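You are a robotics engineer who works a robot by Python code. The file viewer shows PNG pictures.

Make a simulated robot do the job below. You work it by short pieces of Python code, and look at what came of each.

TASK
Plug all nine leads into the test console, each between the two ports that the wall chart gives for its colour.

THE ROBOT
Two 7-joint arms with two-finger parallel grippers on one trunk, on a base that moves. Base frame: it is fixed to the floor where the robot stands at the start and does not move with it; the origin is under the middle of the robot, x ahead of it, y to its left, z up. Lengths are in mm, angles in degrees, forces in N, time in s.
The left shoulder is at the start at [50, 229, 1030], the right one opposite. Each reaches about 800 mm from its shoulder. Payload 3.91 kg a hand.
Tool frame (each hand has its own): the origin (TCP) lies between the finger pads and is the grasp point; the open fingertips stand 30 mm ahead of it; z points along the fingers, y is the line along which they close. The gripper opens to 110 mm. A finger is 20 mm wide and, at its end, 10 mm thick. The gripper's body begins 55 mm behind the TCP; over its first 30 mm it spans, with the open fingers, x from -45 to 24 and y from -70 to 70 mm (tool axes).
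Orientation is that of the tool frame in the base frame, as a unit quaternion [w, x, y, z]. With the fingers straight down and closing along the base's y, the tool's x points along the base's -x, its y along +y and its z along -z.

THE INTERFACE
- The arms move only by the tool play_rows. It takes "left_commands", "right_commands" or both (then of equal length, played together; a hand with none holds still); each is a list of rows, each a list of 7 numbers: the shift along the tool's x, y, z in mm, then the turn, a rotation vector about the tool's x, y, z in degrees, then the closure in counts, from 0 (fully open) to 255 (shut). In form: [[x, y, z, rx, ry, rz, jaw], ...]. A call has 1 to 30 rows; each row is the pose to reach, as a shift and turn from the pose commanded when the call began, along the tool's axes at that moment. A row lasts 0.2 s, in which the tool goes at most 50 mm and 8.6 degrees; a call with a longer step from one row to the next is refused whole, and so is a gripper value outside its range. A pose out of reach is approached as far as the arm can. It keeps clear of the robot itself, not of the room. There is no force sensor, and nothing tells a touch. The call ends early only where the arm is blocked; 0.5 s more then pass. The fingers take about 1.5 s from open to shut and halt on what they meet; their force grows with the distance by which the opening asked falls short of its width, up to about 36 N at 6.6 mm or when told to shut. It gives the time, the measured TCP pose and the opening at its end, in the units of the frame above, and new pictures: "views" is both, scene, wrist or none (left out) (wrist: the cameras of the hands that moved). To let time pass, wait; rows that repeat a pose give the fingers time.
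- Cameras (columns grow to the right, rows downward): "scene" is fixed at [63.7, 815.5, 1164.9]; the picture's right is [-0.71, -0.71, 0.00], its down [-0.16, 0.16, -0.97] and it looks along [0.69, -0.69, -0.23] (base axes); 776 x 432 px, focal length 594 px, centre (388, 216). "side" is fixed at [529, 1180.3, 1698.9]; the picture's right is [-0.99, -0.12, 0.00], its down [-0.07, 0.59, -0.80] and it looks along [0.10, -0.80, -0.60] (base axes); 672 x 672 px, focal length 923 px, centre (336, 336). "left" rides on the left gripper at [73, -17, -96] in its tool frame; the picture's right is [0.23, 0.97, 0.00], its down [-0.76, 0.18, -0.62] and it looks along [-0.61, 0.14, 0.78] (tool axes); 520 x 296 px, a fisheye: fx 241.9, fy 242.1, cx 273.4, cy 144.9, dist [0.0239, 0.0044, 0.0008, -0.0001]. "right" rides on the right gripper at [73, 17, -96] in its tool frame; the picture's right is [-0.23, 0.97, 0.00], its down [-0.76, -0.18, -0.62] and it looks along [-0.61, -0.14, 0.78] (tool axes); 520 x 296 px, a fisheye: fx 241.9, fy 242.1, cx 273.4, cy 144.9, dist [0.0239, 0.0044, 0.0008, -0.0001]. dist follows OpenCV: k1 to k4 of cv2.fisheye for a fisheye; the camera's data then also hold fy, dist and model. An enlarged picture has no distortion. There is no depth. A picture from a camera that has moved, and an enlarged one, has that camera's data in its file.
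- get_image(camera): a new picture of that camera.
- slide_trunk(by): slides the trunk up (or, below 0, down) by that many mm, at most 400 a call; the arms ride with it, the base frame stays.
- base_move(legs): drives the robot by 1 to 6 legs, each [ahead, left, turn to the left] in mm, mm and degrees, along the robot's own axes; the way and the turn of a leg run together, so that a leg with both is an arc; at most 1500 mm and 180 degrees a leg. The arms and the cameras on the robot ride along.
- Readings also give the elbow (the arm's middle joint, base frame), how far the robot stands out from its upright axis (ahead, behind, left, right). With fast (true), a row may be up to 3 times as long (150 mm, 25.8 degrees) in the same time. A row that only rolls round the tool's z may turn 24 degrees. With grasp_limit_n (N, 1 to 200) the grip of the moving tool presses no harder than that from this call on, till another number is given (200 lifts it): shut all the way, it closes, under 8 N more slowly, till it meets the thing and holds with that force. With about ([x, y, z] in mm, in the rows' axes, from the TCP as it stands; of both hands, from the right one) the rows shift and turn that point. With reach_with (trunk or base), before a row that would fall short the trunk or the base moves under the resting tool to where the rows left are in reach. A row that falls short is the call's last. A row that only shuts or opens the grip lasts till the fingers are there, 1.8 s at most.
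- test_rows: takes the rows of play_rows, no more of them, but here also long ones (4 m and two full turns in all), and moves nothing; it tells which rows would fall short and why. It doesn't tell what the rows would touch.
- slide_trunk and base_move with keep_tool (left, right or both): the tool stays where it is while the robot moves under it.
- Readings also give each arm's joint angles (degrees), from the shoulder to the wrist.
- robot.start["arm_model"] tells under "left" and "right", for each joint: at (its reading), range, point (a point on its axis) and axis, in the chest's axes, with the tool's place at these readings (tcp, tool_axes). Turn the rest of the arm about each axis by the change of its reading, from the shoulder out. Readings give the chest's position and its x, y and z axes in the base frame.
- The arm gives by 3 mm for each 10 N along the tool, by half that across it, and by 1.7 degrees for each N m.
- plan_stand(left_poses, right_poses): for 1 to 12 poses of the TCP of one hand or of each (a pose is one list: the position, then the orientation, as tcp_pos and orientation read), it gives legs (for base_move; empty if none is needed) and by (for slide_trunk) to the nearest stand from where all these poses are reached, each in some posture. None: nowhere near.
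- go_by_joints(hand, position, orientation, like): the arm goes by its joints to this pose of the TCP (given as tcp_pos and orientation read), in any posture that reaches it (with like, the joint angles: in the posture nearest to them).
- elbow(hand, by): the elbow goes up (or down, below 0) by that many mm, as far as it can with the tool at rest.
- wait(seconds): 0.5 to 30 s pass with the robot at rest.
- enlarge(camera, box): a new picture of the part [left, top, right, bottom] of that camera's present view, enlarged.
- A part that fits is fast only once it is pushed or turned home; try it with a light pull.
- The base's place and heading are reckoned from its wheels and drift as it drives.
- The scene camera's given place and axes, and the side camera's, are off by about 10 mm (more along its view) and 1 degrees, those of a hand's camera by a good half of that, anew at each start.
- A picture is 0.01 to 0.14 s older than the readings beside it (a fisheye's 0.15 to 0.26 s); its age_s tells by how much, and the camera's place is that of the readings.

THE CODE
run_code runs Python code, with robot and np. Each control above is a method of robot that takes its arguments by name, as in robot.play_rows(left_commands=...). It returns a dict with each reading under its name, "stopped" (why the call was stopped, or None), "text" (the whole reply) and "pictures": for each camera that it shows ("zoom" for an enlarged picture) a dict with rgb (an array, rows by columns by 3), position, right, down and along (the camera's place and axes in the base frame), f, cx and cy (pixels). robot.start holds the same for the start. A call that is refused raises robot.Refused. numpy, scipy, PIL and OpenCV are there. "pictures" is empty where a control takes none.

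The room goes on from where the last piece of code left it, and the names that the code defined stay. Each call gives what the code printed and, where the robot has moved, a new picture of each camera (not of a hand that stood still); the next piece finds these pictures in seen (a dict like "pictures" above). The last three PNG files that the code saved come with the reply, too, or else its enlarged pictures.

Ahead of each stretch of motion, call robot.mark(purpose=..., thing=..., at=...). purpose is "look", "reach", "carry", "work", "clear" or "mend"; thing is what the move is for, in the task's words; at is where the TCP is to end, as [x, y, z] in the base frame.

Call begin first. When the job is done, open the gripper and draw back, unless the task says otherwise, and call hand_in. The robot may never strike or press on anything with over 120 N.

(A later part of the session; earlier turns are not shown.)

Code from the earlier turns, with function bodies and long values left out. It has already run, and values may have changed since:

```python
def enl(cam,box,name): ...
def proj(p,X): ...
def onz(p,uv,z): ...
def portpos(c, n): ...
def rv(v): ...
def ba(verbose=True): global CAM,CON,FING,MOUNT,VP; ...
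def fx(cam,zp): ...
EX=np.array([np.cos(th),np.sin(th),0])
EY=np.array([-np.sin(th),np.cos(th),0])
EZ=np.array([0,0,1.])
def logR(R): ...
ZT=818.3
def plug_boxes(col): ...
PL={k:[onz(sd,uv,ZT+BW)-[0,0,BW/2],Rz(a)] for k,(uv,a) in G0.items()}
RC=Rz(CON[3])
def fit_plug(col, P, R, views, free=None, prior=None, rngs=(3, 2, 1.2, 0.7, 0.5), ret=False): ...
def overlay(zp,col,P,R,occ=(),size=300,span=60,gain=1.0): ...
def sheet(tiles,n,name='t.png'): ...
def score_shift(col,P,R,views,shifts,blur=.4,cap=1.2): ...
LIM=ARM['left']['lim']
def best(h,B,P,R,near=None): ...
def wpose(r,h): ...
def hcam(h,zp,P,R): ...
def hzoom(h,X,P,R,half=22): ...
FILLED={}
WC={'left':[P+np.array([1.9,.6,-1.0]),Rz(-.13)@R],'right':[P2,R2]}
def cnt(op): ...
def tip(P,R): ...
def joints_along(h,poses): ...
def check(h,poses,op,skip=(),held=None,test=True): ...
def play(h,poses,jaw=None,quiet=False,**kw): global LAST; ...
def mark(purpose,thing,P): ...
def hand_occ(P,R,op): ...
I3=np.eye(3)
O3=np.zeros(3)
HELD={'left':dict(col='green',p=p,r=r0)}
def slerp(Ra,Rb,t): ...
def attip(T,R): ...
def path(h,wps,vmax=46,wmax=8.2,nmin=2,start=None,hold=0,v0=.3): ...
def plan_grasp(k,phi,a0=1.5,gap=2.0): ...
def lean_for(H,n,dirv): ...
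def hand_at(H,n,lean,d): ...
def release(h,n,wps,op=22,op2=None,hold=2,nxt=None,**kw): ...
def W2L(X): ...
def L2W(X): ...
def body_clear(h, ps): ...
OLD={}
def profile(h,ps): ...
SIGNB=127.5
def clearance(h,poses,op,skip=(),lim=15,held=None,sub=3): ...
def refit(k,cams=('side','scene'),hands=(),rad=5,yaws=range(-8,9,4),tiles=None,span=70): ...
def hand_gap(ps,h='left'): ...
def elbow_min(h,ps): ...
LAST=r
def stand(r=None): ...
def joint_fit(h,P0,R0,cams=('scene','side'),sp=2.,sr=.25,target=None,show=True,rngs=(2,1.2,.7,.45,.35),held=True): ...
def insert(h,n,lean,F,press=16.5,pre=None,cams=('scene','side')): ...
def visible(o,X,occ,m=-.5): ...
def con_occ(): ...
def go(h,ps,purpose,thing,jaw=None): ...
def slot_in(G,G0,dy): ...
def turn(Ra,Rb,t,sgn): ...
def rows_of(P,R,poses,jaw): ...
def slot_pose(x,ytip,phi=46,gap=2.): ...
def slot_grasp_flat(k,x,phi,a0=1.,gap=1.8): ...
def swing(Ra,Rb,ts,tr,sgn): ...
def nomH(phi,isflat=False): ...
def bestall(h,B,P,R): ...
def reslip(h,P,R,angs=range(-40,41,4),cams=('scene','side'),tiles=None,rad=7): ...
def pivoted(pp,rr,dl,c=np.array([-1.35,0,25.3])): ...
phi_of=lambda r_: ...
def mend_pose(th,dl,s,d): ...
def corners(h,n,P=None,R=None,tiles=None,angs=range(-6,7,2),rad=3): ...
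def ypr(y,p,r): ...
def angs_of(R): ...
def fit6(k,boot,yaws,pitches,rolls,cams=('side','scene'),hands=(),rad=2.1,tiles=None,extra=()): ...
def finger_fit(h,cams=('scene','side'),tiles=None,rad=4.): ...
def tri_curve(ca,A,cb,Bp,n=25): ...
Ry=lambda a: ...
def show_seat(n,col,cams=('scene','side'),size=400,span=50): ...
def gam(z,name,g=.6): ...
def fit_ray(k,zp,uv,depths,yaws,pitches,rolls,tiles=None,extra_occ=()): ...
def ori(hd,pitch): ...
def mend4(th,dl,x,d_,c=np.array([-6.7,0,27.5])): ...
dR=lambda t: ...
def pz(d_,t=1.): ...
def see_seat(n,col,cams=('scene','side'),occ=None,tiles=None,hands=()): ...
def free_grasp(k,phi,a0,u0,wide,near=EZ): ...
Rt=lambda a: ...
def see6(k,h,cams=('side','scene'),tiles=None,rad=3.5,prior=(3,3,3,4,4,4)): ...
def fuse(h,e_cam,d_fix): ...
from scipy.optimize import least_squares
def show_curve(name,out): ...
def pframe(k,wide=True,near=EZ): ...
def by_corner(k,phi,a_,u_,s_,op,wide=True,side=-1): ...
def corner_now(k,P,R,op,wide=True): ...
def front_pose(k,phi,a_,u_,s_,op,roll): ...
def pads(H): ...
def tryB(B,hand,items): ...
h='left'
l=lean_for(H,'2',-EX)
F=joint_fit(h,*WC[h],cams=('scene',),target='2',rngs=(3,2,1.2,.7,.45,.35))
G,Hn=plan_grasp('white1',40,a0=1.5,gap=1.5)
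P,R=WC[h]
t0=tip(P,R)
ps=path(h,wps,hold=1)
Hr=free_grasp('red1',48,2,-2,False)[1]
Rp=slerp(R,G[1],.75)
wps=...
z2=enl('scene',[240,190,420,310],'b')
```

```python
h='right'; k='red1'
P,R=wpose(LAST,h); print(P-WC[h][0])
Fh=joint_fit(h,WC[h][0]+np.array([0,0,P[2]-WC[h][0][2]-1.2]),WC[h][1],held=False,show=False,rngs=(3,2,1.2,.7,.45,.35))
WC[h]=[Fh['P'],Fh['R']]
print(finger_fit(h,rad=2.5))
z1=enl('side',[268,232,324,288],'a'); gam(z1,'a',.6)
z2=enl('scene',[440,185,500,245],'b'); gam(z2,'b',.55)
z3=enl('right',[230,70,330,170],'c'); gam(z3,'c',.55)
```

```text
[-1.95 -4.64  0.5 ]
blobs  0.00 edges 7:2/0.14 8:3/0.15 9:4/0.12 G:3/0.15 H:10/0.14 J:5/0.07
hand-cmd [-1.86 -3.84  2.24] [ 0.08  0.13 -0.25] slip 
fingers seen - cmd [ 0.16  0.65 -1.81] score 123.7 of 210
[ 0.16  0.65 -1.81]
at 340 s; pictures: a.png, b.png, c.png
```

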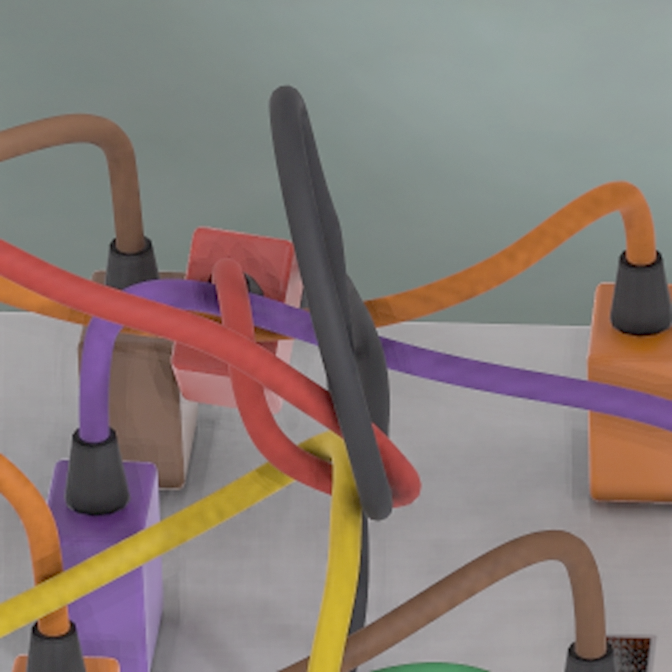

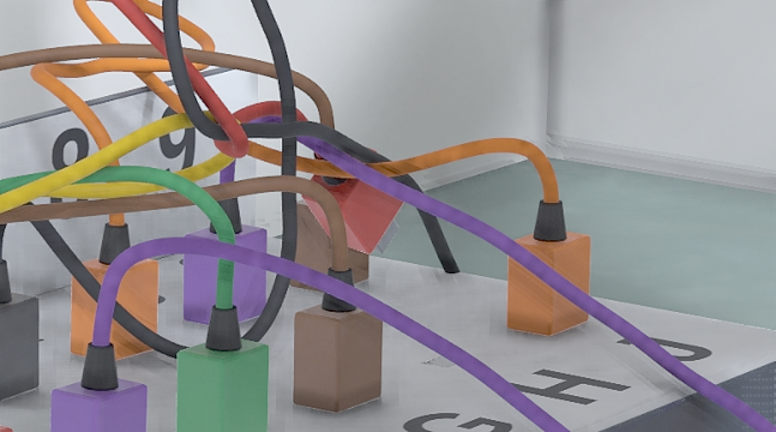

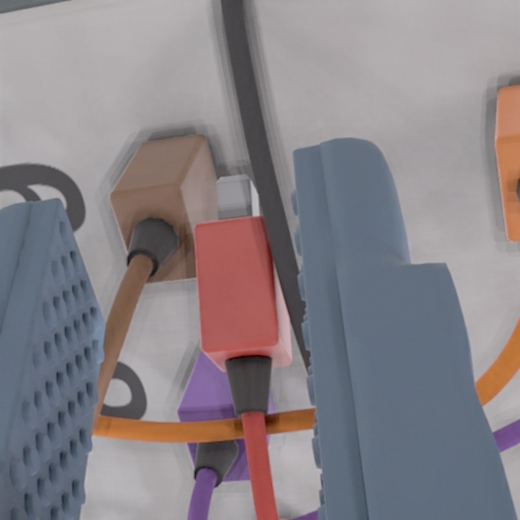

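```python
WC[h][0]=WC[h][0]+np.array([.1,.3,-1.3])
ca=fx('side',z1); cb=fx('scene',z2); cc=hcam('right',z3,*WC['right'])
tl=[]
P_,R_=PL[k]; fit6(k,P_-R_[:,0]*21,[-84,-80,-76,-72],[38,42,46],[8,12,16],hands=(h,),rad=2.1,tiles=tl); sheet(tl,3,'a.png')
def show_curve(name,out):
    Pp,Rp=PL[k]; print(name)
    for X,e in out: print('  L',np.round(W2L(X),1),'plug',np.round(Rp.T@(X-Pp),1),'e %.1f'%e)
k1_hand=[(233,0),(248,90),(268,190),(290,290),(308,365)]
show_curve('K1',tri_curve(cb,[(340,140),(375,158),(405,182),(428,215),(440,245),(450,268)],cc,k1_hand))
show_curve('brown',tri_curve(cb,[(325,118),(318,92),(290,74),(240,63),(180,55)],ca,[(130,240),(122,170),(110,140),(80,127),(40,133),(0,145)]))
show_curve('orange',tri_curve(cb,[(255,152),(300,163),(350,170),(400,168),(450,155),(500,147),(535,155)],ca,[(0,285),(80,318),(200,332),(300,328),(380,314),(450,292),(530,245),(590,205),(625,195),(640,230)]))
Pp,Rp=PL[k]
for z in(24,34): print('9',z,Rp.T@(portpos(CON,'9')+EZ*z-Pp))
for sx in(-7,7):
    for sy in(-10,10): print('9 top corner',np.round(Rp.T@(portpos(CON,'9')+EZ*24+EX*sx+EY*sy-Pp),1))
print(RC.T@Rp)
```

```text
red1 [  54.73 -381.01   28.84] ypr [-83.1  43.2  10.6] low 65.5 score 0.58 rms 0.16 n 196
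K1
  L [  46.8 -370.9   44.5] plug [-18.4  -6.5   5.5] e 11.6
  L [  42.6 -373.3   42.4] plug [-15.4 -10.7   6.2] e 1.2
  L [  44.7 -390.2   32.9] plug [ 3.5 -8.7 10.7] e 0.1
  L [  47.9 -407.1   20.2] plug [24.6 -6.1 12.6] e 0.2
  L [  50.1 -416.7    9.7] plug [38.9 -4.6 11.3] e 0.2
  L [  51.8 -424.9    1.3] plug [50.7 -3.5 10.6] e 0.0
brown
  L [  70.7 -389.4   47.2] plug [-5.8 18.8 16.5] e 0.0
  L [  71.6 -386.6   54.5] plug [-12.8  20.5  19.7] e 0.8
  L [  75.2 -378.9   60.5] plug [-22.4  24.3  18.2] e 0.0
  L [  63.8 -339.6   70.9] plug [-58.6  11.6   0.5] e 0.1
  L [  61.9 -313.9   79.4] plug [-83.2   9.  -10.6] e 6.2
orange
  L [  72.1 -358.9   42.6] plug [-24.8  17.4  -7.8] e 0.0
  L [  56.5 -357.5   42. ] plug [-26.    1.8  -6.9] e 0.1
  L [  42.  -359.9   41.8] plug [-24.8 -12.3  -3.3] e 0.0
  L [  28.6 -363.2   43.6] plug [-24.1 -25.1   2.3] e 0.0
  L [  16.3 -367.9   48.2] plug [-24.3 -36.4  10.6] e 0.1
  L [   7.1 -377.4   50. ] plug [-19.  -44.5  19.7] e 0.1
  L [   2.2 -386.8   46.9] plug [-10.2 -49.   24.7] e 0.0
9 24 [12.79 15.57  2.53]
9 34 [ 5.94 16.92  9.7 ]
9 top corner [19.8  9.4 10.4]
9 top corner [ 5.2  7.9 -3.3]
9 top corner [20.3 23.2  8.3]
9 top corner [ 5.8 21.8 -5.3]
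[[ 0.04  0.99 -0.15]
 [-0.73 -0.07 -0.68]
 [-0.68  0.13  0.72]]
at 340 s; pictures: a.png
```

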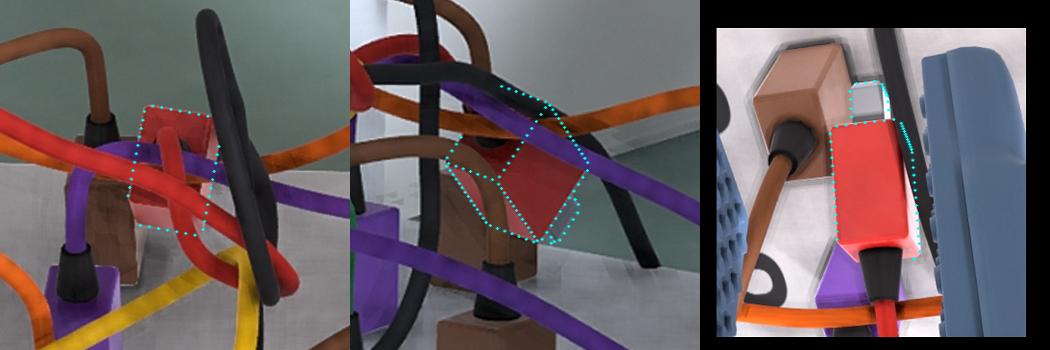

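```python
z3=enl('right',[245,5,305,65],'c'); gam(z3,'c',.45)
cc=hcam('right',z3,*WC['right']); print(W2L(cc['position']))
z1=enl('side',[262,225,318,281],'a'); gam(z1,'a',.5)
```

```text
[  -5.66 -481.18  217.62]
at 340 s; pictures: c.png, a.png
```

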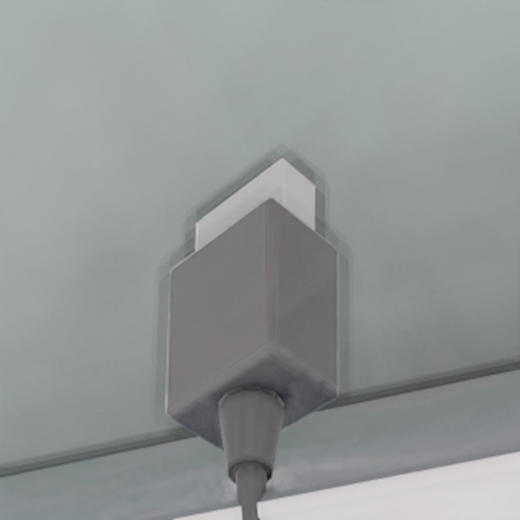

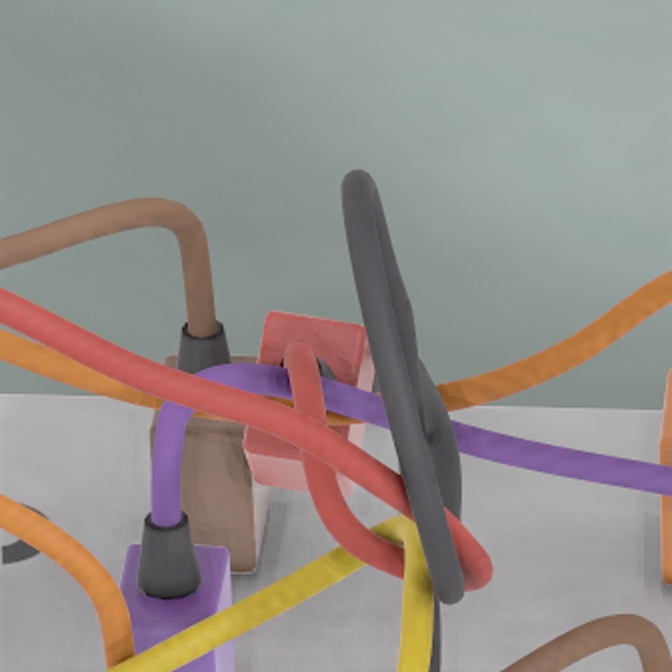

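```python
k='black1'
def pnp_plug(cam,pts,M,P0):
    bs=None
    for sg in(1,-1):
        MM=np.array(M,float)*[1,sg,1]
        for y,p_,r_ in[(-90,p,r) for p in(30,60) for r in(-135,-45,45,135)]:
            R0=ypr(y,p_,r_); f=lambda x:(proj(cam,P0+x[:3]+MM@(rv(x[3:])@R0).T)-np.array(pts)).ravel()
            s=least_squares(f,np.zeros(6))
            R_=rv(s.x[3:])@R0
            if ((cam['position']-P0)@R_[:,1])*sg>0 and (bs is None or s.cost<bs[0]): bs=(s.cost,P0+s.x[:3],R_)
    return bs
pts=[(272,343),(273,198),(170,270),(166,412),(337,252),(338,395),(283,157),(197,222),(316,182),(250,470)]
M=[(-11.7,6.7,9.7),(11.7,6.7,9.7),(11.7,6.8,-9.7),(-11.7,6.8,-9.7),(11.7,-6.7,9.8),(-11.7,-6.7,9.8),(21.8,3.1,8.2),(21.8,3.1,-8.2),(21.8,-3.1,8.2),(-22,0,0)]
c,P_,R_=pnp_plug(cc,pts,M,L2W([50,-455,-35])); print(np.sqrt(c/10),W2L(P_),angs_of(R_))
low=min((P_+R_@[a,b,c])[2] for B_ in plug_boxes('black') for a in B_[:2] for b in B_[2:4] for c in B_[4:])-ZT; print('low',low,'boot',W2L(P_-R_[:,0]*22))
PL[k]=[P_,R_]
occ=con_occ()+hand_occ(*WC[h],27); p_,r_,inf=fit_plug('black',P_,R_,[(cc,occ)],prior=[4,4,4,5,5,5],rngs=(1,.7,.5))
low=min((p_+r_@[a,b,c])[2] for B_ in plug_boxes('black') for a in B_[:2] for b in B_[2:4] for c in B_[4:])-ZT
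print(W2L(p_),angs_of(r_),low,inf['rms'],inf['n'],W2L(p_-r_[:,0]*22)); print(RC.T@r_)
sheet([overlay(cc,'black',p_,r_,occ,500,span=60,gain=1.8)],1,'a.png')
```

```text
1.1679601080745683 [  53.37 -448.94  -27.64] [-87.   49.6  63.7]
low 6.896099406638427 boot [  53.57 -434.68  -10.89]
[  53.79 -448.67  -29.1 ] [-87.8  48.6  61.6] 5.450871819770555 0.11962208815484818 108 [  54.19 -434.13  -12.6 ]
[[-0.02  0.46 -0.89]
 [-0.66 -0.67 -0.33]
 [-0.75  0.58  0.32]]
at 340 s; pictures: a.png
```

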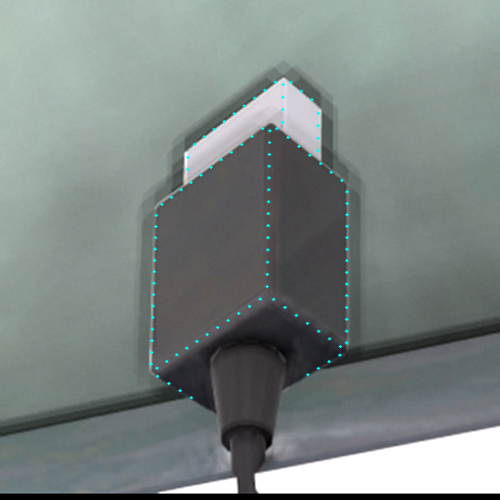

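```python
PL[k]=[p_,r_]; B0=stand()
def twisted(k,phi,a0,u0,tw,wide=True):
    old=PL[k]; PL[k]=[old[0],old[1]@rv([tw,0,0])]; out=free_grasp(k,phi,a0,u0,wide); PL[k]=old; return out
for phi in(40,44,48):
    for tw in(0,10,18):
        G,Hn=twisted(k,phi,2.5,-1.5,tw); S=hand_at(Hn,'C',lean_for(Hn,'C',-EX),10)
        print(phi,tw,np.round(RC.T@G[1][:,2],2),'%.0f'%best(h,B0,*G)[0],best(h,B0,*G)[2],'C %.0f %.0f'%(best(h,B0,*S)[0],body_clear(h,[S])),clearance(h,[G],26,skip=(k,),lim=20))
```

```text
40 0 [-0.36  0.09 -0.93] 33 [ 608.63 -305.61 1169.74] C 20 25 {('finger', 'table'): (14.5, 0), ('finger', 'console'): (0.8, 0), ('finger', 'sign'): (18.9, 0), ('rail', 'sign'): (-2.0, 0)}
40 10 [-0.24  0.13 -0.96] 37 [ 583.77 -334.26 1157.63] C 20 25 {('finger', 'table'): (17.1, 0), ('finger', 'console'): (3.7, 0), ('rail', 'sign'): (-0.6, 0)}
40 18 [-0.13  0.14 -0.98] 41 [ 568.79 -349.88 1163.08] C 20 25 {('finger', 'table'): (19.3, 0), ('finger', 'console'): (5.9, 0), ('rail', 'sign'): (6.1, 0)}
44 0 [-0.34  0.02 -0.94] 32 [ 609.4  -304.57 1170.01] C 21 36 {('finger', 'table'): (15.1, 0), ('finger', 'console'): (-1.0, 0), ('finger', 'sign'): (19.1, 0), ('rail', 'sign'): (-1.5, 0)}
44 10 [-0.23  0.06 -0.97] 37 [ 589.89 -328.79 1168.39] C 21 36 {('finger', 'table'): (17.8, 0), ('finger', 'console'): (2.8, 0), ('rail', 'sign'): (-0.3, 0)}
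44 18 [-0.13  0.07 -0.99] 41 [ 572.57 -346.07 1161.06] C 21 36 {('finger', 'console'): (5.8, 0), ('rail', 'sign'): (6.3, 0)}
48 0 [-0.32 -0.04 -0.95] 32 [ 610.48 -303.01 1169.47] C 23 47 {('finger', 'table'): (15.8, 0), ('finger', 'console'): (-3.1, 0), ('finger', 'sign'): (19.2, 0), ('rail', 'sign'): (-1.8, 0)}
48 10 [-0.21 -0.01 -0.98] 36 [ 592.6  -325.51 1166.52] C 23 47 {('finger', 'table'): (18.5, 0), ('finger', 'console'): (0.9, 0), ('rail', 'sign'): (-0.1, 0)}
48 18 [-0.12  0.01 -0.99] 39 [ 576.74 -341.64 1158.35] C 23 47 {('finger', 'console'): (3.9, 0), ('rail', 'sign'): (6.4, 0)}
at 340 s; pictures: none, as the robot has not moved
```

```python
print(SIGNB)
for phi in(26,30,33,36,40):
    row=[]
    for tw in(0,4,8,12,15):
        G,Hn=twisted(k,phi,2.5,-1.,tw); c=clearance(h,[G],25,skip=(k,),lim=40,sub=1)
        row.append('%5.1f/%4.1f'%(min([v[0] for kk,v in c.items() if kk[1]=='sign']+[40]),min([v[0] for kk,v in c.items() if kk[1]=='console']+[40])))
    S=hand_at(Hn,'C',lean_for(Hn,'C',-EX),10); Bb=np.array(B0,float).copy(); Bb[:2]-=EX[:2]*60
    print(phi,row,'grasp %.0f'%best(h,B0,*G)[0],'C %.0f %.0f'%(best(h,B0,*S)[0],body_clear(h,[S])),'back60 %.0f'%best(h,Bb,*S)[0],clearance(h,[S],19,lim=20,sub=1))
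```

```text
127.5
26 ['  8.7/ 2.3', ' 11.2/ 3.2', ' 14.5/ 4.2', ' 18.3/ 5.3', ' 20.9/ 6.1'] grasp 42 C 26 -4 back60 27 {('finger', 'console'): (0.5, 0), ('finger', 'plugD'): (18.9, 0), ('finger', 'plugB'): (18.9, 0)}
30 ['  2.8/ 2.1', '  5.2/ 3.0', '  8.6/ 4.0', ' 12.2/ 5.1', ' 14.9/ 5.9'] grasp 42 C 24 3 back60 26 {('finger', 'console'): (0.8, 0), ('finger', 'plugD'): (17.9, 0), ('finger', 'plugB'): (17.9, 0)}
33 [' -1.5/ 2.0', '  0.8/ 2.9', '  4.1/ 3.9', '  7.7/ 4.9', ' 10.5/ 5.7'] grasp 41 C 22 9 back60 25 {('finger', 'console'): (1.1, 0), ('finger', 'plugD'): (17.3, 0), ('finger', 'plugB'): (17.3, 0)}
36 [' -1.8/ 1.9', ' -0.6/ 2.8', ' -0.4/ 3.8', '  3.2/ 4.8', '  6.4/ 5.6'] grasp 40 C 22 15 back60 24 {('finger', 'console'): (1.4, 0), ('finger', 'plugD'): (16.8, 0), ('finger', 'plugB'): (16.8, 0)}
40 [' -1.7/ 1.3', ' -2.1/ 2.7', ' -1.9/ 3.7', '  0.7/ 4.7', '  3.7/ 5.5'] grasp 41 C 20 25 back60 25 {('finger', 'console'): (1.8, 0), ('finger', 'plugD'): (16.3, 0), ('finger', 'plugB'): (16.3, 0)}
at 340 s; pictures: none, as the robot has not moved
```

```python
G,Hn=twisted(k,46,2.5,-1.5,26); print(RC.T@G[1],W2L(tip(*G)))
pre=(G[0]+EZ*28-EY*3,G[1]); cc_old=cc; occ_old=occ
ps=path(h,[attip(L2W([50,-448,45]),slerp(WC[h][1],G[1],.7)),pre],vmax=30,hold=3); check(h,ps,31)
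go(h,ps,'reach','black lead',cnt(31))
Fh=joint_fit(h,*WC[h],held=False,show=False,rngs=(3,2,1.2,.7,.45,.35))
print(finger_fit(h,rad=3))
z3=enl('right',[225,70,325,170],'c'); gam(z3,'c',.45)
```

```text
[[ 0.   -1.   -0.03]
 [-1.   -0.    0.05]
 [-0.05  0.03 -1.  ]] [  53.72 -449.2   -31.97]
10 rows; ik: min margin 30, max step 6, end [  89   57 -106   97   90  -73  -51], none at []
  clear: {('finger', 'console'): (11.1, 9), ('finger', 'black1'): (13.9, 6)}
  test: every row is in reach
t 341.6 read-cmd [ 0.21 -1.23 -1.22] [ 0.11 -0.07 -0.13] open 31.0 q [  89   58 -107   97   90  -72  -51] elb [ 558 -359 1180] chest z 1187.9
blobs  0.00 edges 9:2/0.09 J:2/0.07
hand-cmd [ 0.44 -0.61 -0.66] [-0.01 -0.01  0.  ] slip 
fingers seen - cmd [ 0.46  0.98 -0.51] score 61.5 of 133
[ 0.46  0.98 -0.51]
at 342 s; pictures: scene, right, side, c.png
```

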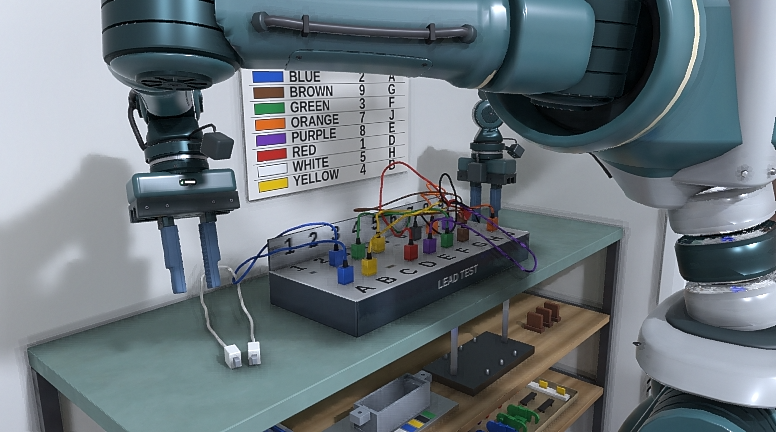

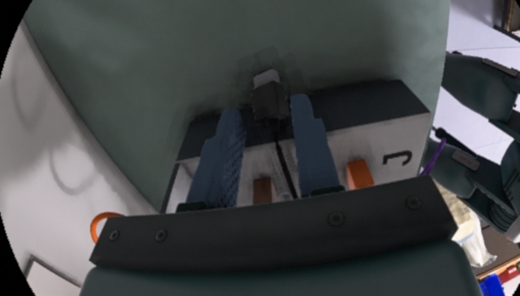

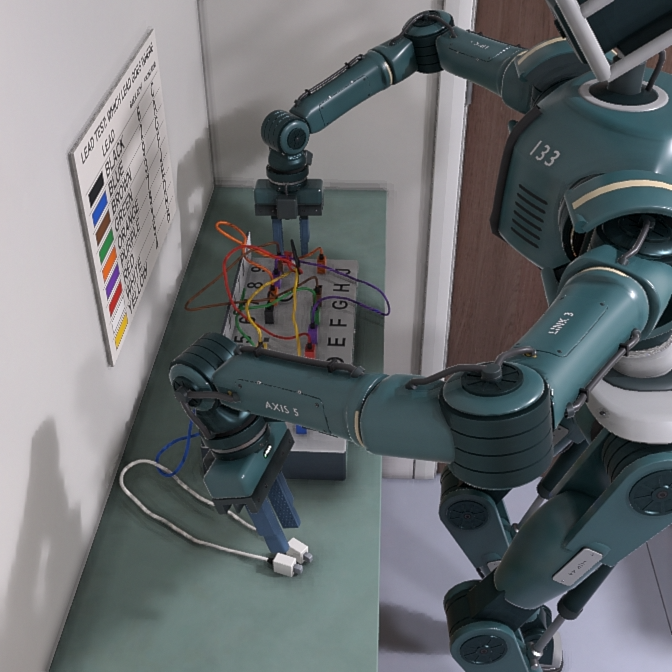

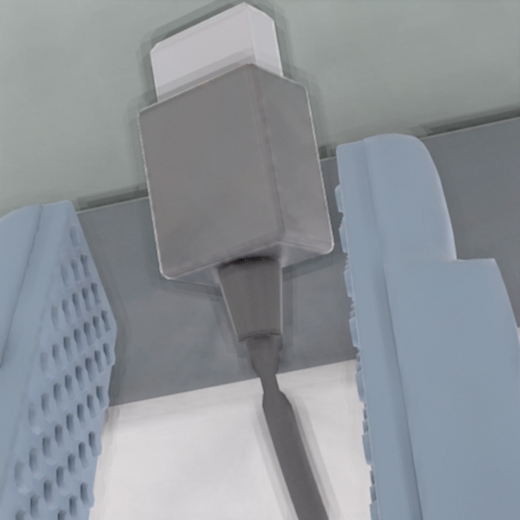

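```python
WC[h][0]=WC[h][0]+np.array([.4,.3,-.6])
zp=hzoom(h,PL[k][0],*WC[h],40); occ=con_occ()+hand_occ(*WC[h],31)
g=np.arange(-4.2,4.21,.7); sh=np.array([[a,b,c] for a in g for b in g for c in g]); P_,R_=PL[k]
s=score_shift('black',P_,R_,[(zp,occ)],sh); 
p1,r1,inf=fit_plug('black',P_+sh[s.argmax()],R_,[(zp,occ)],prior=[4,4,4,4,4,4],rngs=(1,.7,.5)); print('near',W2L(p1),angs_of(r1),inf['rms'],inf['n'])
p2,r2,inf=fit_plug('black',p1,r1,[(zp,occ),(cc_old,occ_old)],prior=[4,4,4,4,4,4],rngs=(2,1.4,1,.7,.5)); print('both',W2L(p2),angs_of(r2),inf['rms'],inf['n'])
for p_,r_ in((p1,r1),(p2,r2)):
    C_=np.array([W2L(p_+r_@[a,b,c]) for B_ in plug_boxes('black') for a in B_[:2] for b in B_[2:4] for c in B_[4:]]); print('low',C_[:,2].min()+55.6,'wall',C_[:,1].max())
sheet([overlay(zp,'black',p1,r1,occ,450,span=60,gain=2.2),overlay(zp,'black',p2,r2,occ,450,span=60,gain=2.2),overlay(cc_old,'black',p2,r2,occ_old,450,span=60,gain=1.8)],3,'a.png')
# the console's top edge as this camera sees it
c3=hcam(h,z3,*WC[h]); print([np.round(W2L(onz(c3,uv,CON[2])),1) for uv in((115,405),(200,390),(350,362))],[np.round(W2L(onz(c3,uv,ZT)),1) for uv in((80,212),(140,198),(440,134),(515,117))])
```

```text
near [  52.66 -448.75  -23.33] [-86.7  48.7  64.6] 0.11372994633911437 111
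both [  52.61 -449.01  -22.9 ] [-87.8  48.6  61.1] 0.13849871243642542 212
low 11.4327988674655 wall -432.8900217094877
low 11.62373799159193 wall -432.9890320245745
[array([  73.1, -433.2,    0. ]), array([  61.6, -433. ,    0. ]), array([  41.7, -432.9,    0. ])] [array([  83.1, -430. ,  -55.6]), array([  72.5, -430.2,  -55.6]), array([  21.7, -430.3,  -55.6]), array([   9.4, -430.4,  -55.6])]
at 342 s; pictures: a.png
```

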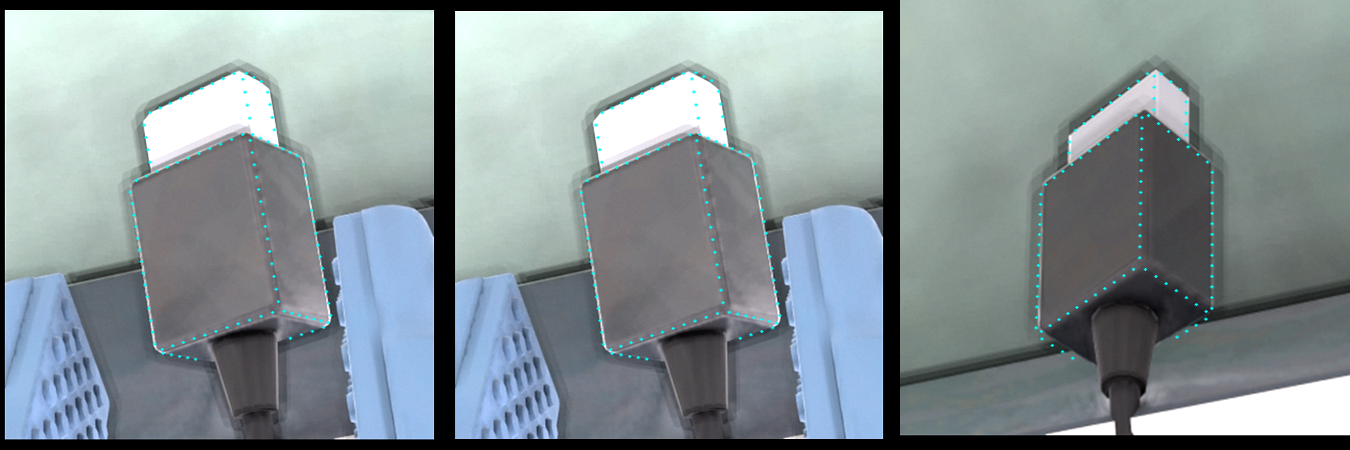

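```python
dv=p1-zp['position']; dv/=np.linalg.norm(dv); PL[k]=[p1+dv*1.2,slerp(r1,r2,.4)]
G,Hn=twisted(k,46,2.,-1.5,25); print(W2L(tip(*G)),np.round(RC.T@G[1][:,2],2))
G2=(G[0]-EX*5.5,G[1])
p1_=path(h,[(G[0]+EZ*12,G[1]),G],vmax=10); p2_=path(h,[G2],start=G,vmax=3,hold=2)
print(clearance(h,p1_,31),clearance(h,p2_,22.5,skip=(k,)))
go(h,p1_[:-1]+p2_,'reach','black lead',[cnt(31)]*(len(p1_)-1)+[cnt(31)]+[cnt(22.5)]*(len(p2_)-1))
z3=enl('right',[225,70,325,170],'c'); gam(z3,'c',.45)
```

```text
[  52.72 -448.34  -26.85] [-0.02  0.05 -1.  ]
{('finger', 'console'): (6.9, 5), ('finger', 'black1'): (3.3, 2), ('finger', 'black1n'): (8.6, 5)} {('finger', 'console'): (6.9, 0)}
t 344.1 read-cmd [-0.4  -1.73  1.14] [-0.02 -0.08  0.04] open 23.4 q [  87   58 -108   98   88  -69  -50] elb [ 559 -360 1172] chest z 1187.9
at 344 s; pictures: scene, right, side, c.png
```

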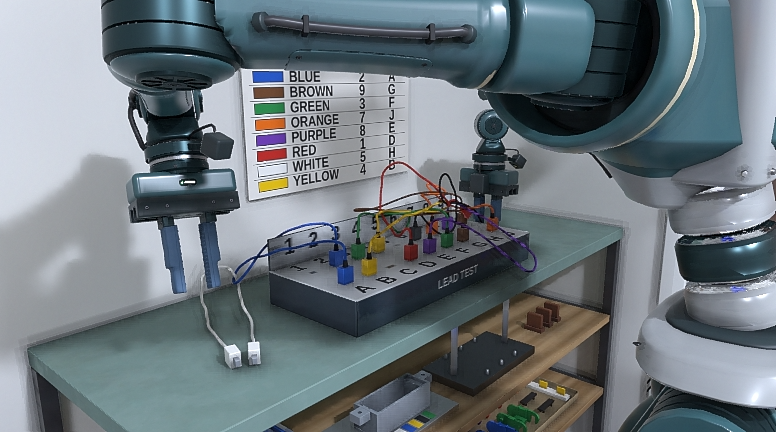

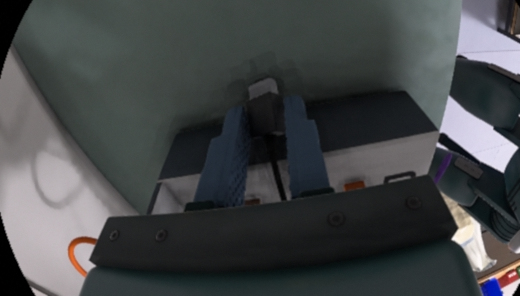

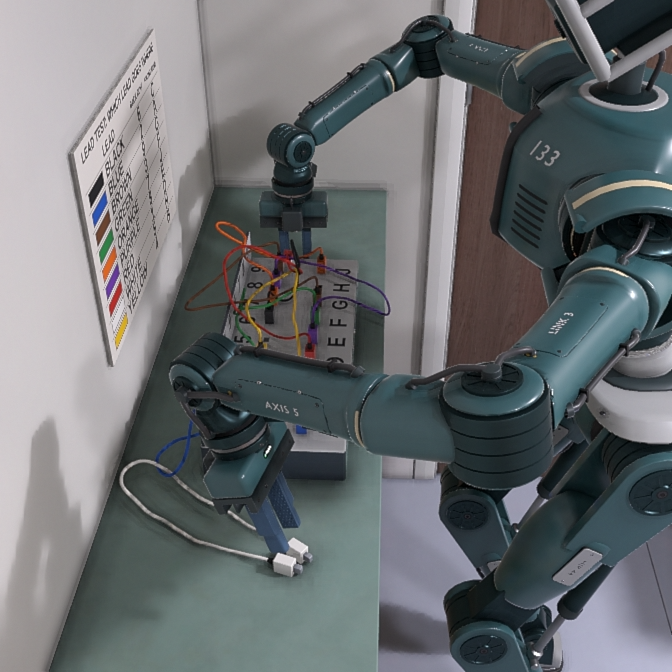

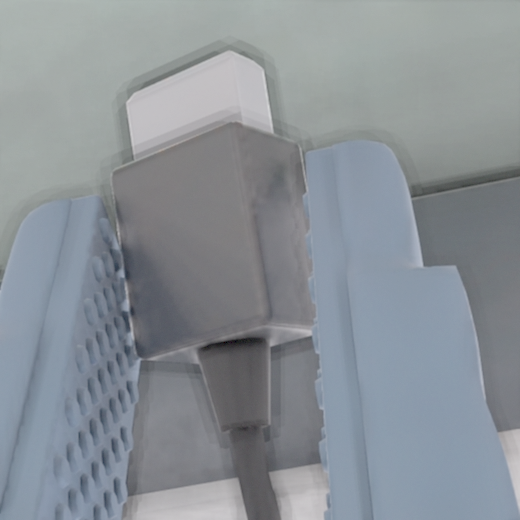

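```python
P,R=WC[h]
cT=hcam(h,z3,O3,I3)
pts=[(262,322),(238,124),(112,173),(140,360),(302,146),(314,334),(232,52),(127,97),(265,68),(250,428)]
M=[(-11.7,6.7,9.7),(11.7,6.7,9.7),(11.7,6.8,-9.7),(-11.7,6.8,-9.7),(11.7,-6.7,9.8),(-11.7,-6.7,9.8),(21.8,3.1,8.2),(21.8,3.1,-8.2),(21.8,-3.1,8.2),(-22,0,0)]
c3=hcam(h,z3,P,R); c,P_,R_=pnp_plug(c3,pts,M,PL[k][0]); print(np.sqrt(c/10),W2L(P_),angs_of(R_))
pT,rT=R.T@(P_-P),R.T@R_
zp=hzoom(h,pT+rT[:,0]*3,O3,I3,42); occ=hand_occ(O3,I3,23.6)
pT,rT,inf=fit_plug('black',pT,rT,[(zp,occ)],prior=[3,3,3,4,4,4],rngs=(1,.7,.5,.4)); print(pT,rT,inf['rms'],inf['n'],inf['sd'])
for y,z in((7,10),(7,-10),(-7,10),(-7,-10)): print((y,z),np.round(pT+rT@[-12,y,z],1),np.round(pT+rT@[12,y,z],1))
print('phi',phi_of(rT),'lowest finger corner a',max((np.array([9.62,y,30])-pT)@rT[:,0] for y in(-22,22)))
sheet([overlay(zp,'black',pT,rT,occ,600,span=56,gain=2.2)],1,'a.png')
```

```text
4.010504021049201 [  47.86 -447.14  -26.68] [-88.7  47.4  60.7]
[ 0.03 -0.25 28.12] [[ 0.7   0.65  0.31]
 [-0.   -0.42  0.91]
 [ 0.71 -0.63 -0.29]] 0.09074028769705998 67 [0.17 0.43 0.31 0.73 0.46 0.67]
(7, 10) [-0.8  5.9 12.2] [16.   5.8 29.3]
(7, -10) [ -6.9 -12.2  18. ] [  9.9 -12.3  35.2]
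(-7, 10) [-9.8 11.8 21. ] [ 6.9 11.7 38.2]
(-7, -10) [-15.9  -6.3  26.9] [ 0.8 -6.4 44.1]
phi 45.64243411656647 lowest finger corner a 8.121187514288238
at 344 s; pictures: a.png
```

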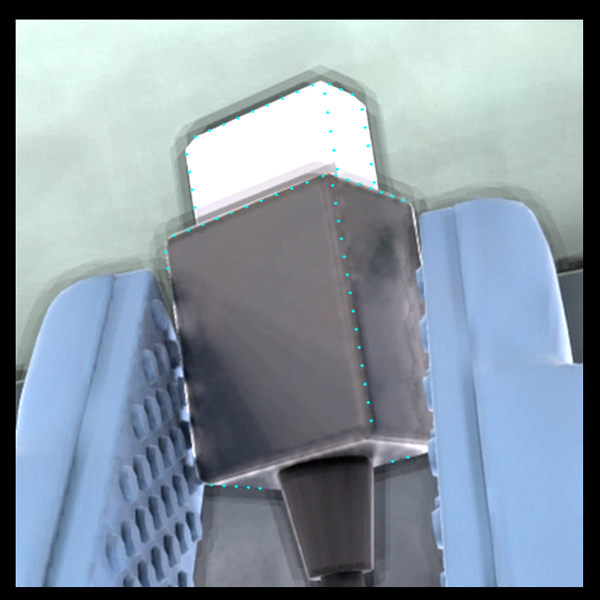

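```python
mark('reach','black lead',P); play(h,[(P,R)],255)
op=LAST[h+'_opening']
zp=hzoom(h,pT+rT[:,0]*3,O3,I3,42); occ=hand_occ(O3,I3,op+.8)
p2,r2,inf=fit_plug('black',pT,rT,[(zp,occ)],prior=[2,2,2,4,4,4],rngs=(1.5,1,.7,.5,.4)); print(p2-pT,np.degrees(logR(rT.T@r2)),inf['rms'],inf['n'],inf['sd'])
sheet([overlay(zp,'black',p2,r2,occ,600,span=56,gain=2.2)],1,'a.png')
```

```text
t 344.7 read-cmd [-0.33 -1.73  1.21] [-0.02 -0.08  0.04] open 22.5 q [  87   58 -108   98   88  -69  -50] elb [ 559 -360 1172] chest z 1187.9
[ 0.03  0.01 -0.06] [ 0.06  0.1  -0.13] 0.08934218379187193 67 [0.17 0.42 0.29 0.73 0.45 0.67]
at 345 s; pictures: scene, side, a.png
```

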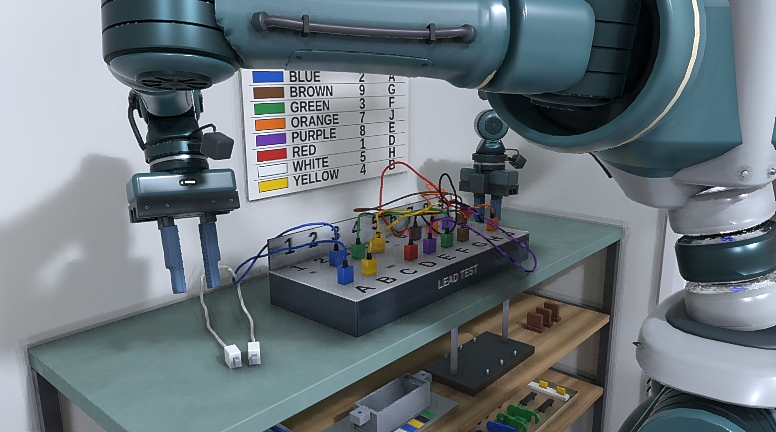

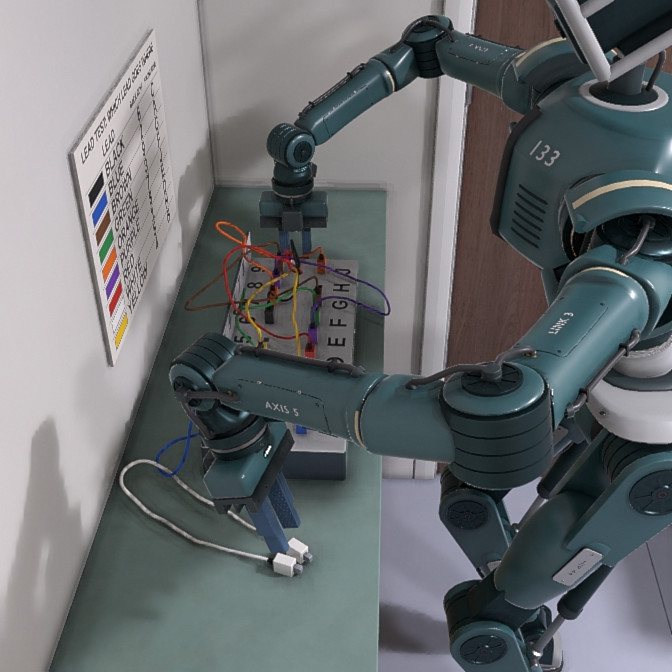

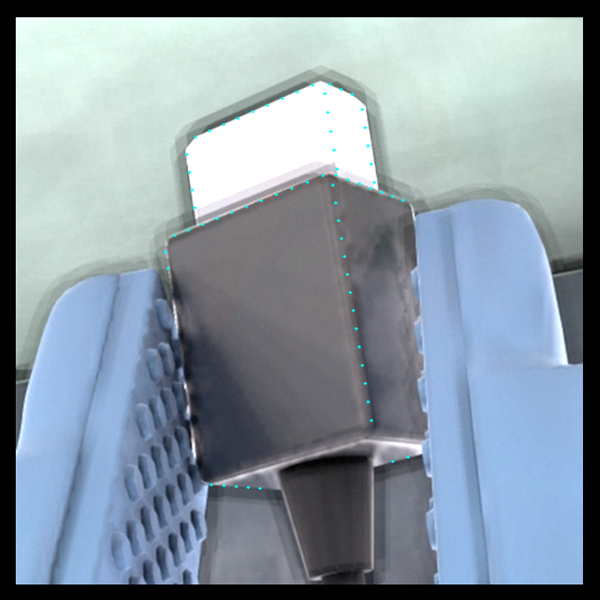

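```python
OLD[k]=PL.pop(k); H=HELD[h]=dict(col='black',p=p2,r=r2,w=23.2,phi=45.6,prior=(1.5,.8,.6,2.,1.2,2.))
B0=stand()
for l in(1,-1):
    S=hand_at(H,'C',l,10); print(l,np.round(RC.T@S[1][:,2],2),bestall(h,B0,*S),round(body_clear(h,[S])),clearance(h,[S],23,lim=22,sub=1))
l=lean_for(H,'C',-EX); RB=hand_at(H,'C',l,-8)[1]
P,R=WC[h]; t0=tip(P,R)
R1=rv(EX*-8)@R
for Rr in(R,rv(EX*-12)@R,rv(EX*12)@R,slerp(R,RB,.15)):
    ps=path(h,[attip(t0+EZ*25-EY*7,R),attip(L2W([36,-490,60]),slerp(R,Rr,.6)),attip(L2W([22,-562,90]),Rr)],vmax=26,hold=1); print(np.round(RC.T@Rr[:,2],2),joints_along(h,ps),elbow_min(h,ps))
```

```text
1 [ 0.63 -0.29 -0.72] 11 [  84  -11 -112   97   51 -103  137] | 11 [  84  -11 -112   97 -129  103  -43] 50 {('finger', 'console'): (3.6, 0), ('finger', 'plugD'): (16.2, 0), ('finger', 'plugB'): (6.4, 0)}
-1 [-0.63  0.29 -0.72] 26 [  77    4  -97   55  127  -88 -108] | 26 [ 77   4 -97  55 -53  88  72] 232 {('finger', 'console'): (3.6, 0), ('finger', 'plug3'): (14.5, 0), ('finger', 'plugD'): (6.4, 0), ('finger', 'plugB'): (16.2, 0), ('cam', 'sign'): (-2.0, 0)}
[-0.02  0.05 -1.  ] ik: min margin 28, max step 6, end [ 101   75 -104   99   95  -86  -67], none at [] -409.9227375666783
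[-0.02 -0.16 -0.99] ik: min margin 21, max step 5, end [ 118   68 -126  104   90  -85  -58], none at [] -401.9955884736314
[-0.02  0.25 -0.97] ik: min margin 28, max step 7, end [ 84  77 -85  93 103 -87 -75], none at [] -414.4831869235725
[ 0.11  0.1  -0.99] ik: min margin 33, max step 8, end [ 110   80 -114  104   95  -77  -51], none at [] -420.4815346302206
at 345 s; pictures: none, as the robot has not moved
```

```python
Rr=slerp(R,RB,.1)
ps=path(h,[attip(t0+EZ*25-EY*7,R),attip(L2W([36,-490,58]),slerp(R,Rr,.5)),attip(L2W([24,-548,82]),Rr)],vmax=24,hold=1)
check(h,ps,23,held=(H['p'],H['r']),test=False)
go(h,ps,'carry','black lead')
z1=enl('side',[215,180,355,320],'a'); gam(z1,'a',.6)
z2=enl('scene',[390,150,550,260],'b'); gam(z2,'b',.6)
```

```text
11 rows; ik: min margin 34, max step 7, end [ 100   77 -103  103   94  -80  -54], none at []
  clear: {('finger', 'console'): (8.6, 0), ('plug', 'table'): (13.9, 0), ('plug', 'console'): (2.9, 0)}
t 347.0 read-cmd [-0.18  0.05  0.82] [-0.15  0.12  0.06] open 22.5 q [  99   78 -102  104   94  -81  -54] elb [ 467 -413 1196] chest z 1185.7
at 347 s; pictures: scene, right, side, a.png, b.png
```

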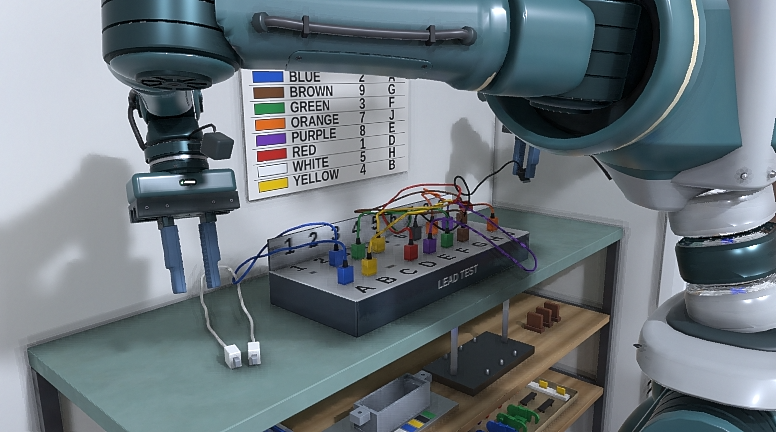

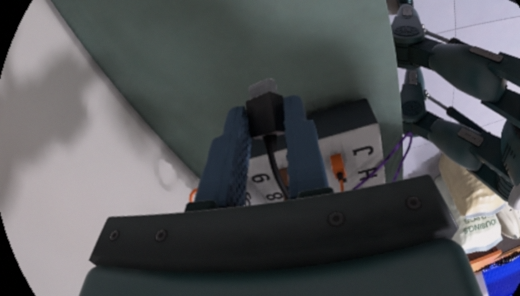

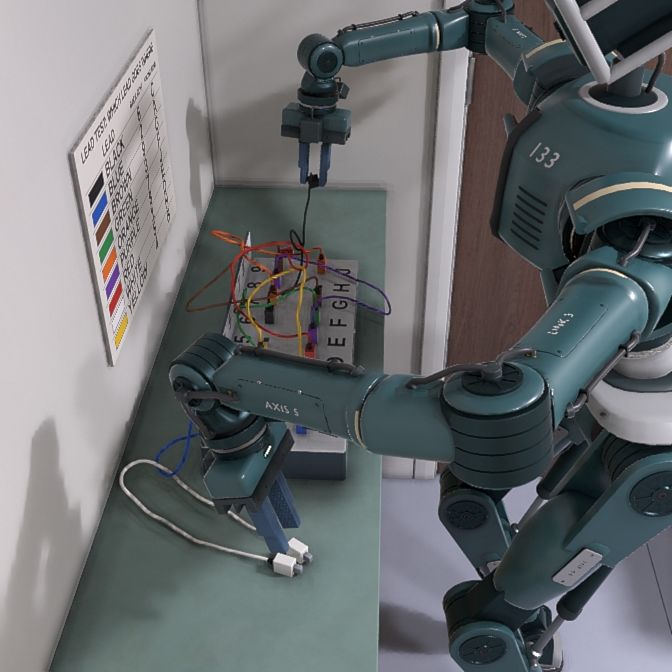

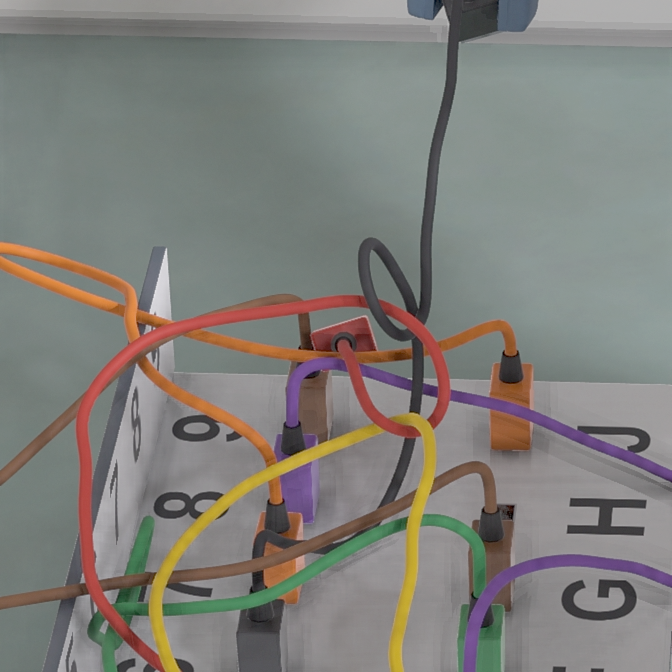

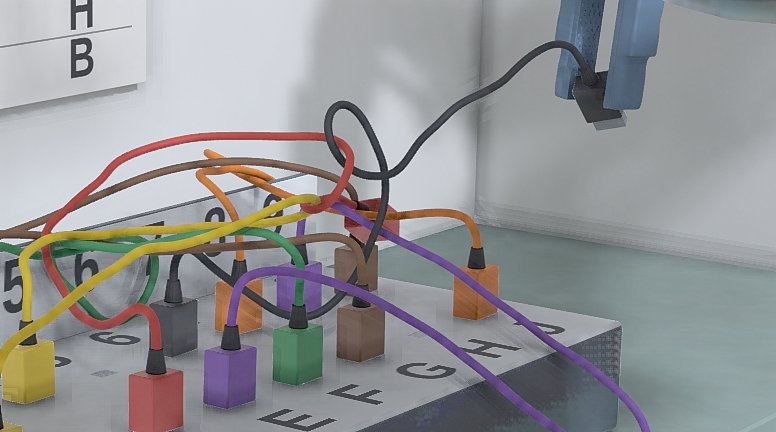

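```python
ca=fx('side',enl('side',[240,240,380,380],'a')); 
HV=hand_at(H,'C',l,-8); P,R=WC[h]; tH=W2L(tip(*HV)); print(tH)
for f in((.08,.3,.62,.92),(.05,.2,.5,.85)):
    wps=[attip(L2W([-5,-460,118]),slerp(R,RB,f[0])),attip(L2W([-22,-320,128]),slerp(R,RB,f[1])),attip(L2W([-22,-185,112]),slerp(R,RB,f[2])),attip(L2W([-20,-105,78]),slerp(R,RB,f[3])),attip(L2W(tH+[-15,0,12]),RB),HV]
    ps=path(h,wps,vmax=40,hold=3); check(h,ps,23,held=(H['p'],H['r'])); profile(h,ps)
print(hand_gap(ps,'right'))
```

```text
[  1.37 -98.67  28.65]
22 rows; ik: min margin 0, max step 17, end [  81   -9 -106   99   47 -109  134], none at []
  clear: {('finger', 'plugB'): (9.9, 21), ('plug', 'console'): (8.0, 18)}
  test: every row is in reach
34/279 32/259 26/226 20/194 15/163 11/137 8/117 7/101 7/86 9/73 12/60 16/50 21/41 20/34 15/30 11/29 10/34 11/44 11/48 11/48 11/48 11/48
24 rows; ik: min margin 0, max step 14, end [  78   -8 -104   99   44 -111  131], none at []
  clear: {('finger', 'plugB'): (9.9, 23), ('plug', 'console'): (8.0, 20)}
  test: every row is in reach
33/279 32/260 27/231 22/202 18/176 15/155 12/138 11/124 10/108 11/94 13/80 15/68 18/56 22/46 22/39 18/33 14/30 11/30 10/34 11/45 11/48 11/48 11/48 11/48
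193.4482264280422
at 347 s; pictures: scene, side, a.png
```

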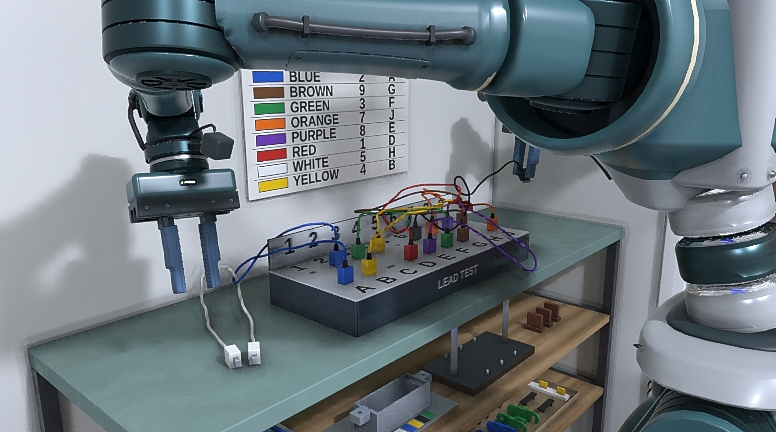

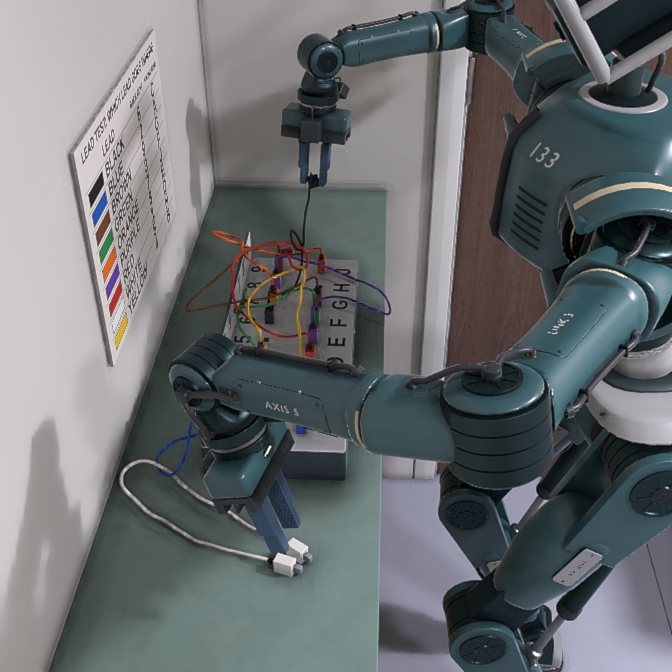

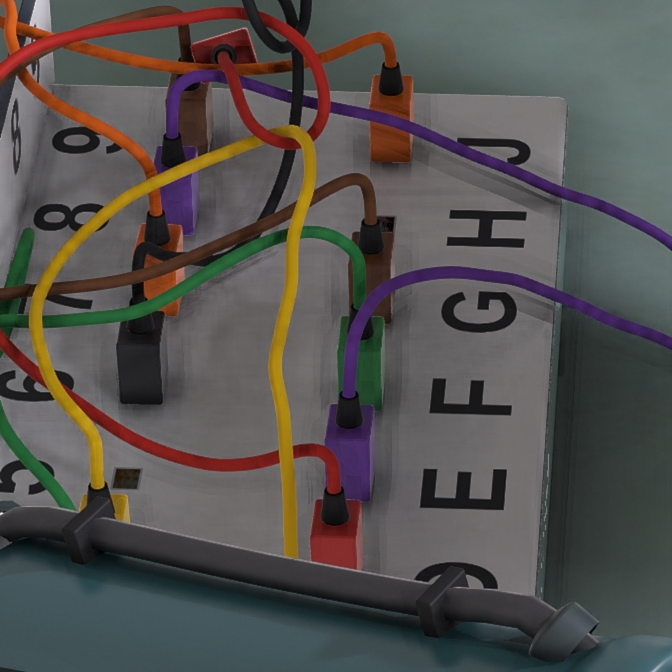

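```python
B0=stand(); SC=hand_at(H,'C',l,10); mid=ps[8]
wl=[]
for kk,n in(('white1','5'),('white2','H')):
    G,Hn=plan_grasp(kk,46); wl+=[G,hand_at(Hn,n,lean_for(Hn,n,EY),10)]
Gr,Hr=free_grasp('red1',48,2,-2,False); Hw=nomH(48,True)
rs=[SC,mid,Gr,hand_at(Hr,'1',lean_for(Hr,'1',-EY),10),hand_at(Hw,'1',lean_for(Hw,'1',-EX),10)]
for dx,dy,dz,dh in[(0,0,0,0),(0,0,-50,0),(0,0,-100,0),(0,0,50,0),(-50,0,0,0),(0,60,0,0),(-50,60,0,0),(0,120,0,0),(-50,60,-50,0),(0,60,-60,0),(0,0,0,15),(0,0,0,-15),(-50,0,0,15)]:
    Bb=np.array(B0,float).copy(); Bb[:2]+=EX[:2]*dx+EY[:2]*dy; Bb[3]+=dz; Bb[2]+=dh; print(dx,dy,dz,dh,tryB(Bb,'right',rs),tryB(Bb,'left',wl))
print(LIM)
```

```text
0 0 0 0 [11, 10, 35, 32, 11] [14, 51, 17, 30]
0 0 -50 0 [11, 12, 33, 33, 11] [13, 51, 13, 31]
0 0 -100 0 [12, 16, 32, 34, 11] [9, 49, 11, 31]
0 0 50 0 [11, 11, 37, 30, 11] [16, 49, 18, 29]
-50 0 0 0 [14, 21, 38, 27, 10] [9, 45, 14, 27]
0 60 0 0 [18, 7, 35, 42, 22] [15, 41, 16, 19]
-50 60 0 0 [21, 18, 38, 37, 22] [9, 36, 13, 16]
0 120 0 0 [21, 7, 38, 52, 30] [15, 31, 16, 7]
-50 60 -50 0 [21, 19, 37, 38, 22] [8, 37, 12, 17]
0 60 -60 0 [19, 9, 34, 44, 22] [13, 42, 13, 20]
0 0 0 15 [16, -1, 21, 50, 24] [-1, 28, 13, 12]
0 0 0 -15 [4, 23, 39, 10, -1] [17, 40, 17, 41]
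-50 0 0 15 [22, 7, 33, 51, 28] [-1, 20, -1, 6]
[[ -66.  170.]
 [ -23.  147.]
 [-147.  147.]
 [   2.  144.]
 [-164.  164.]
 [-115.  115.]
 [-172.  172.]]
at 347 s; pictures: none, as the robot has not moved
```

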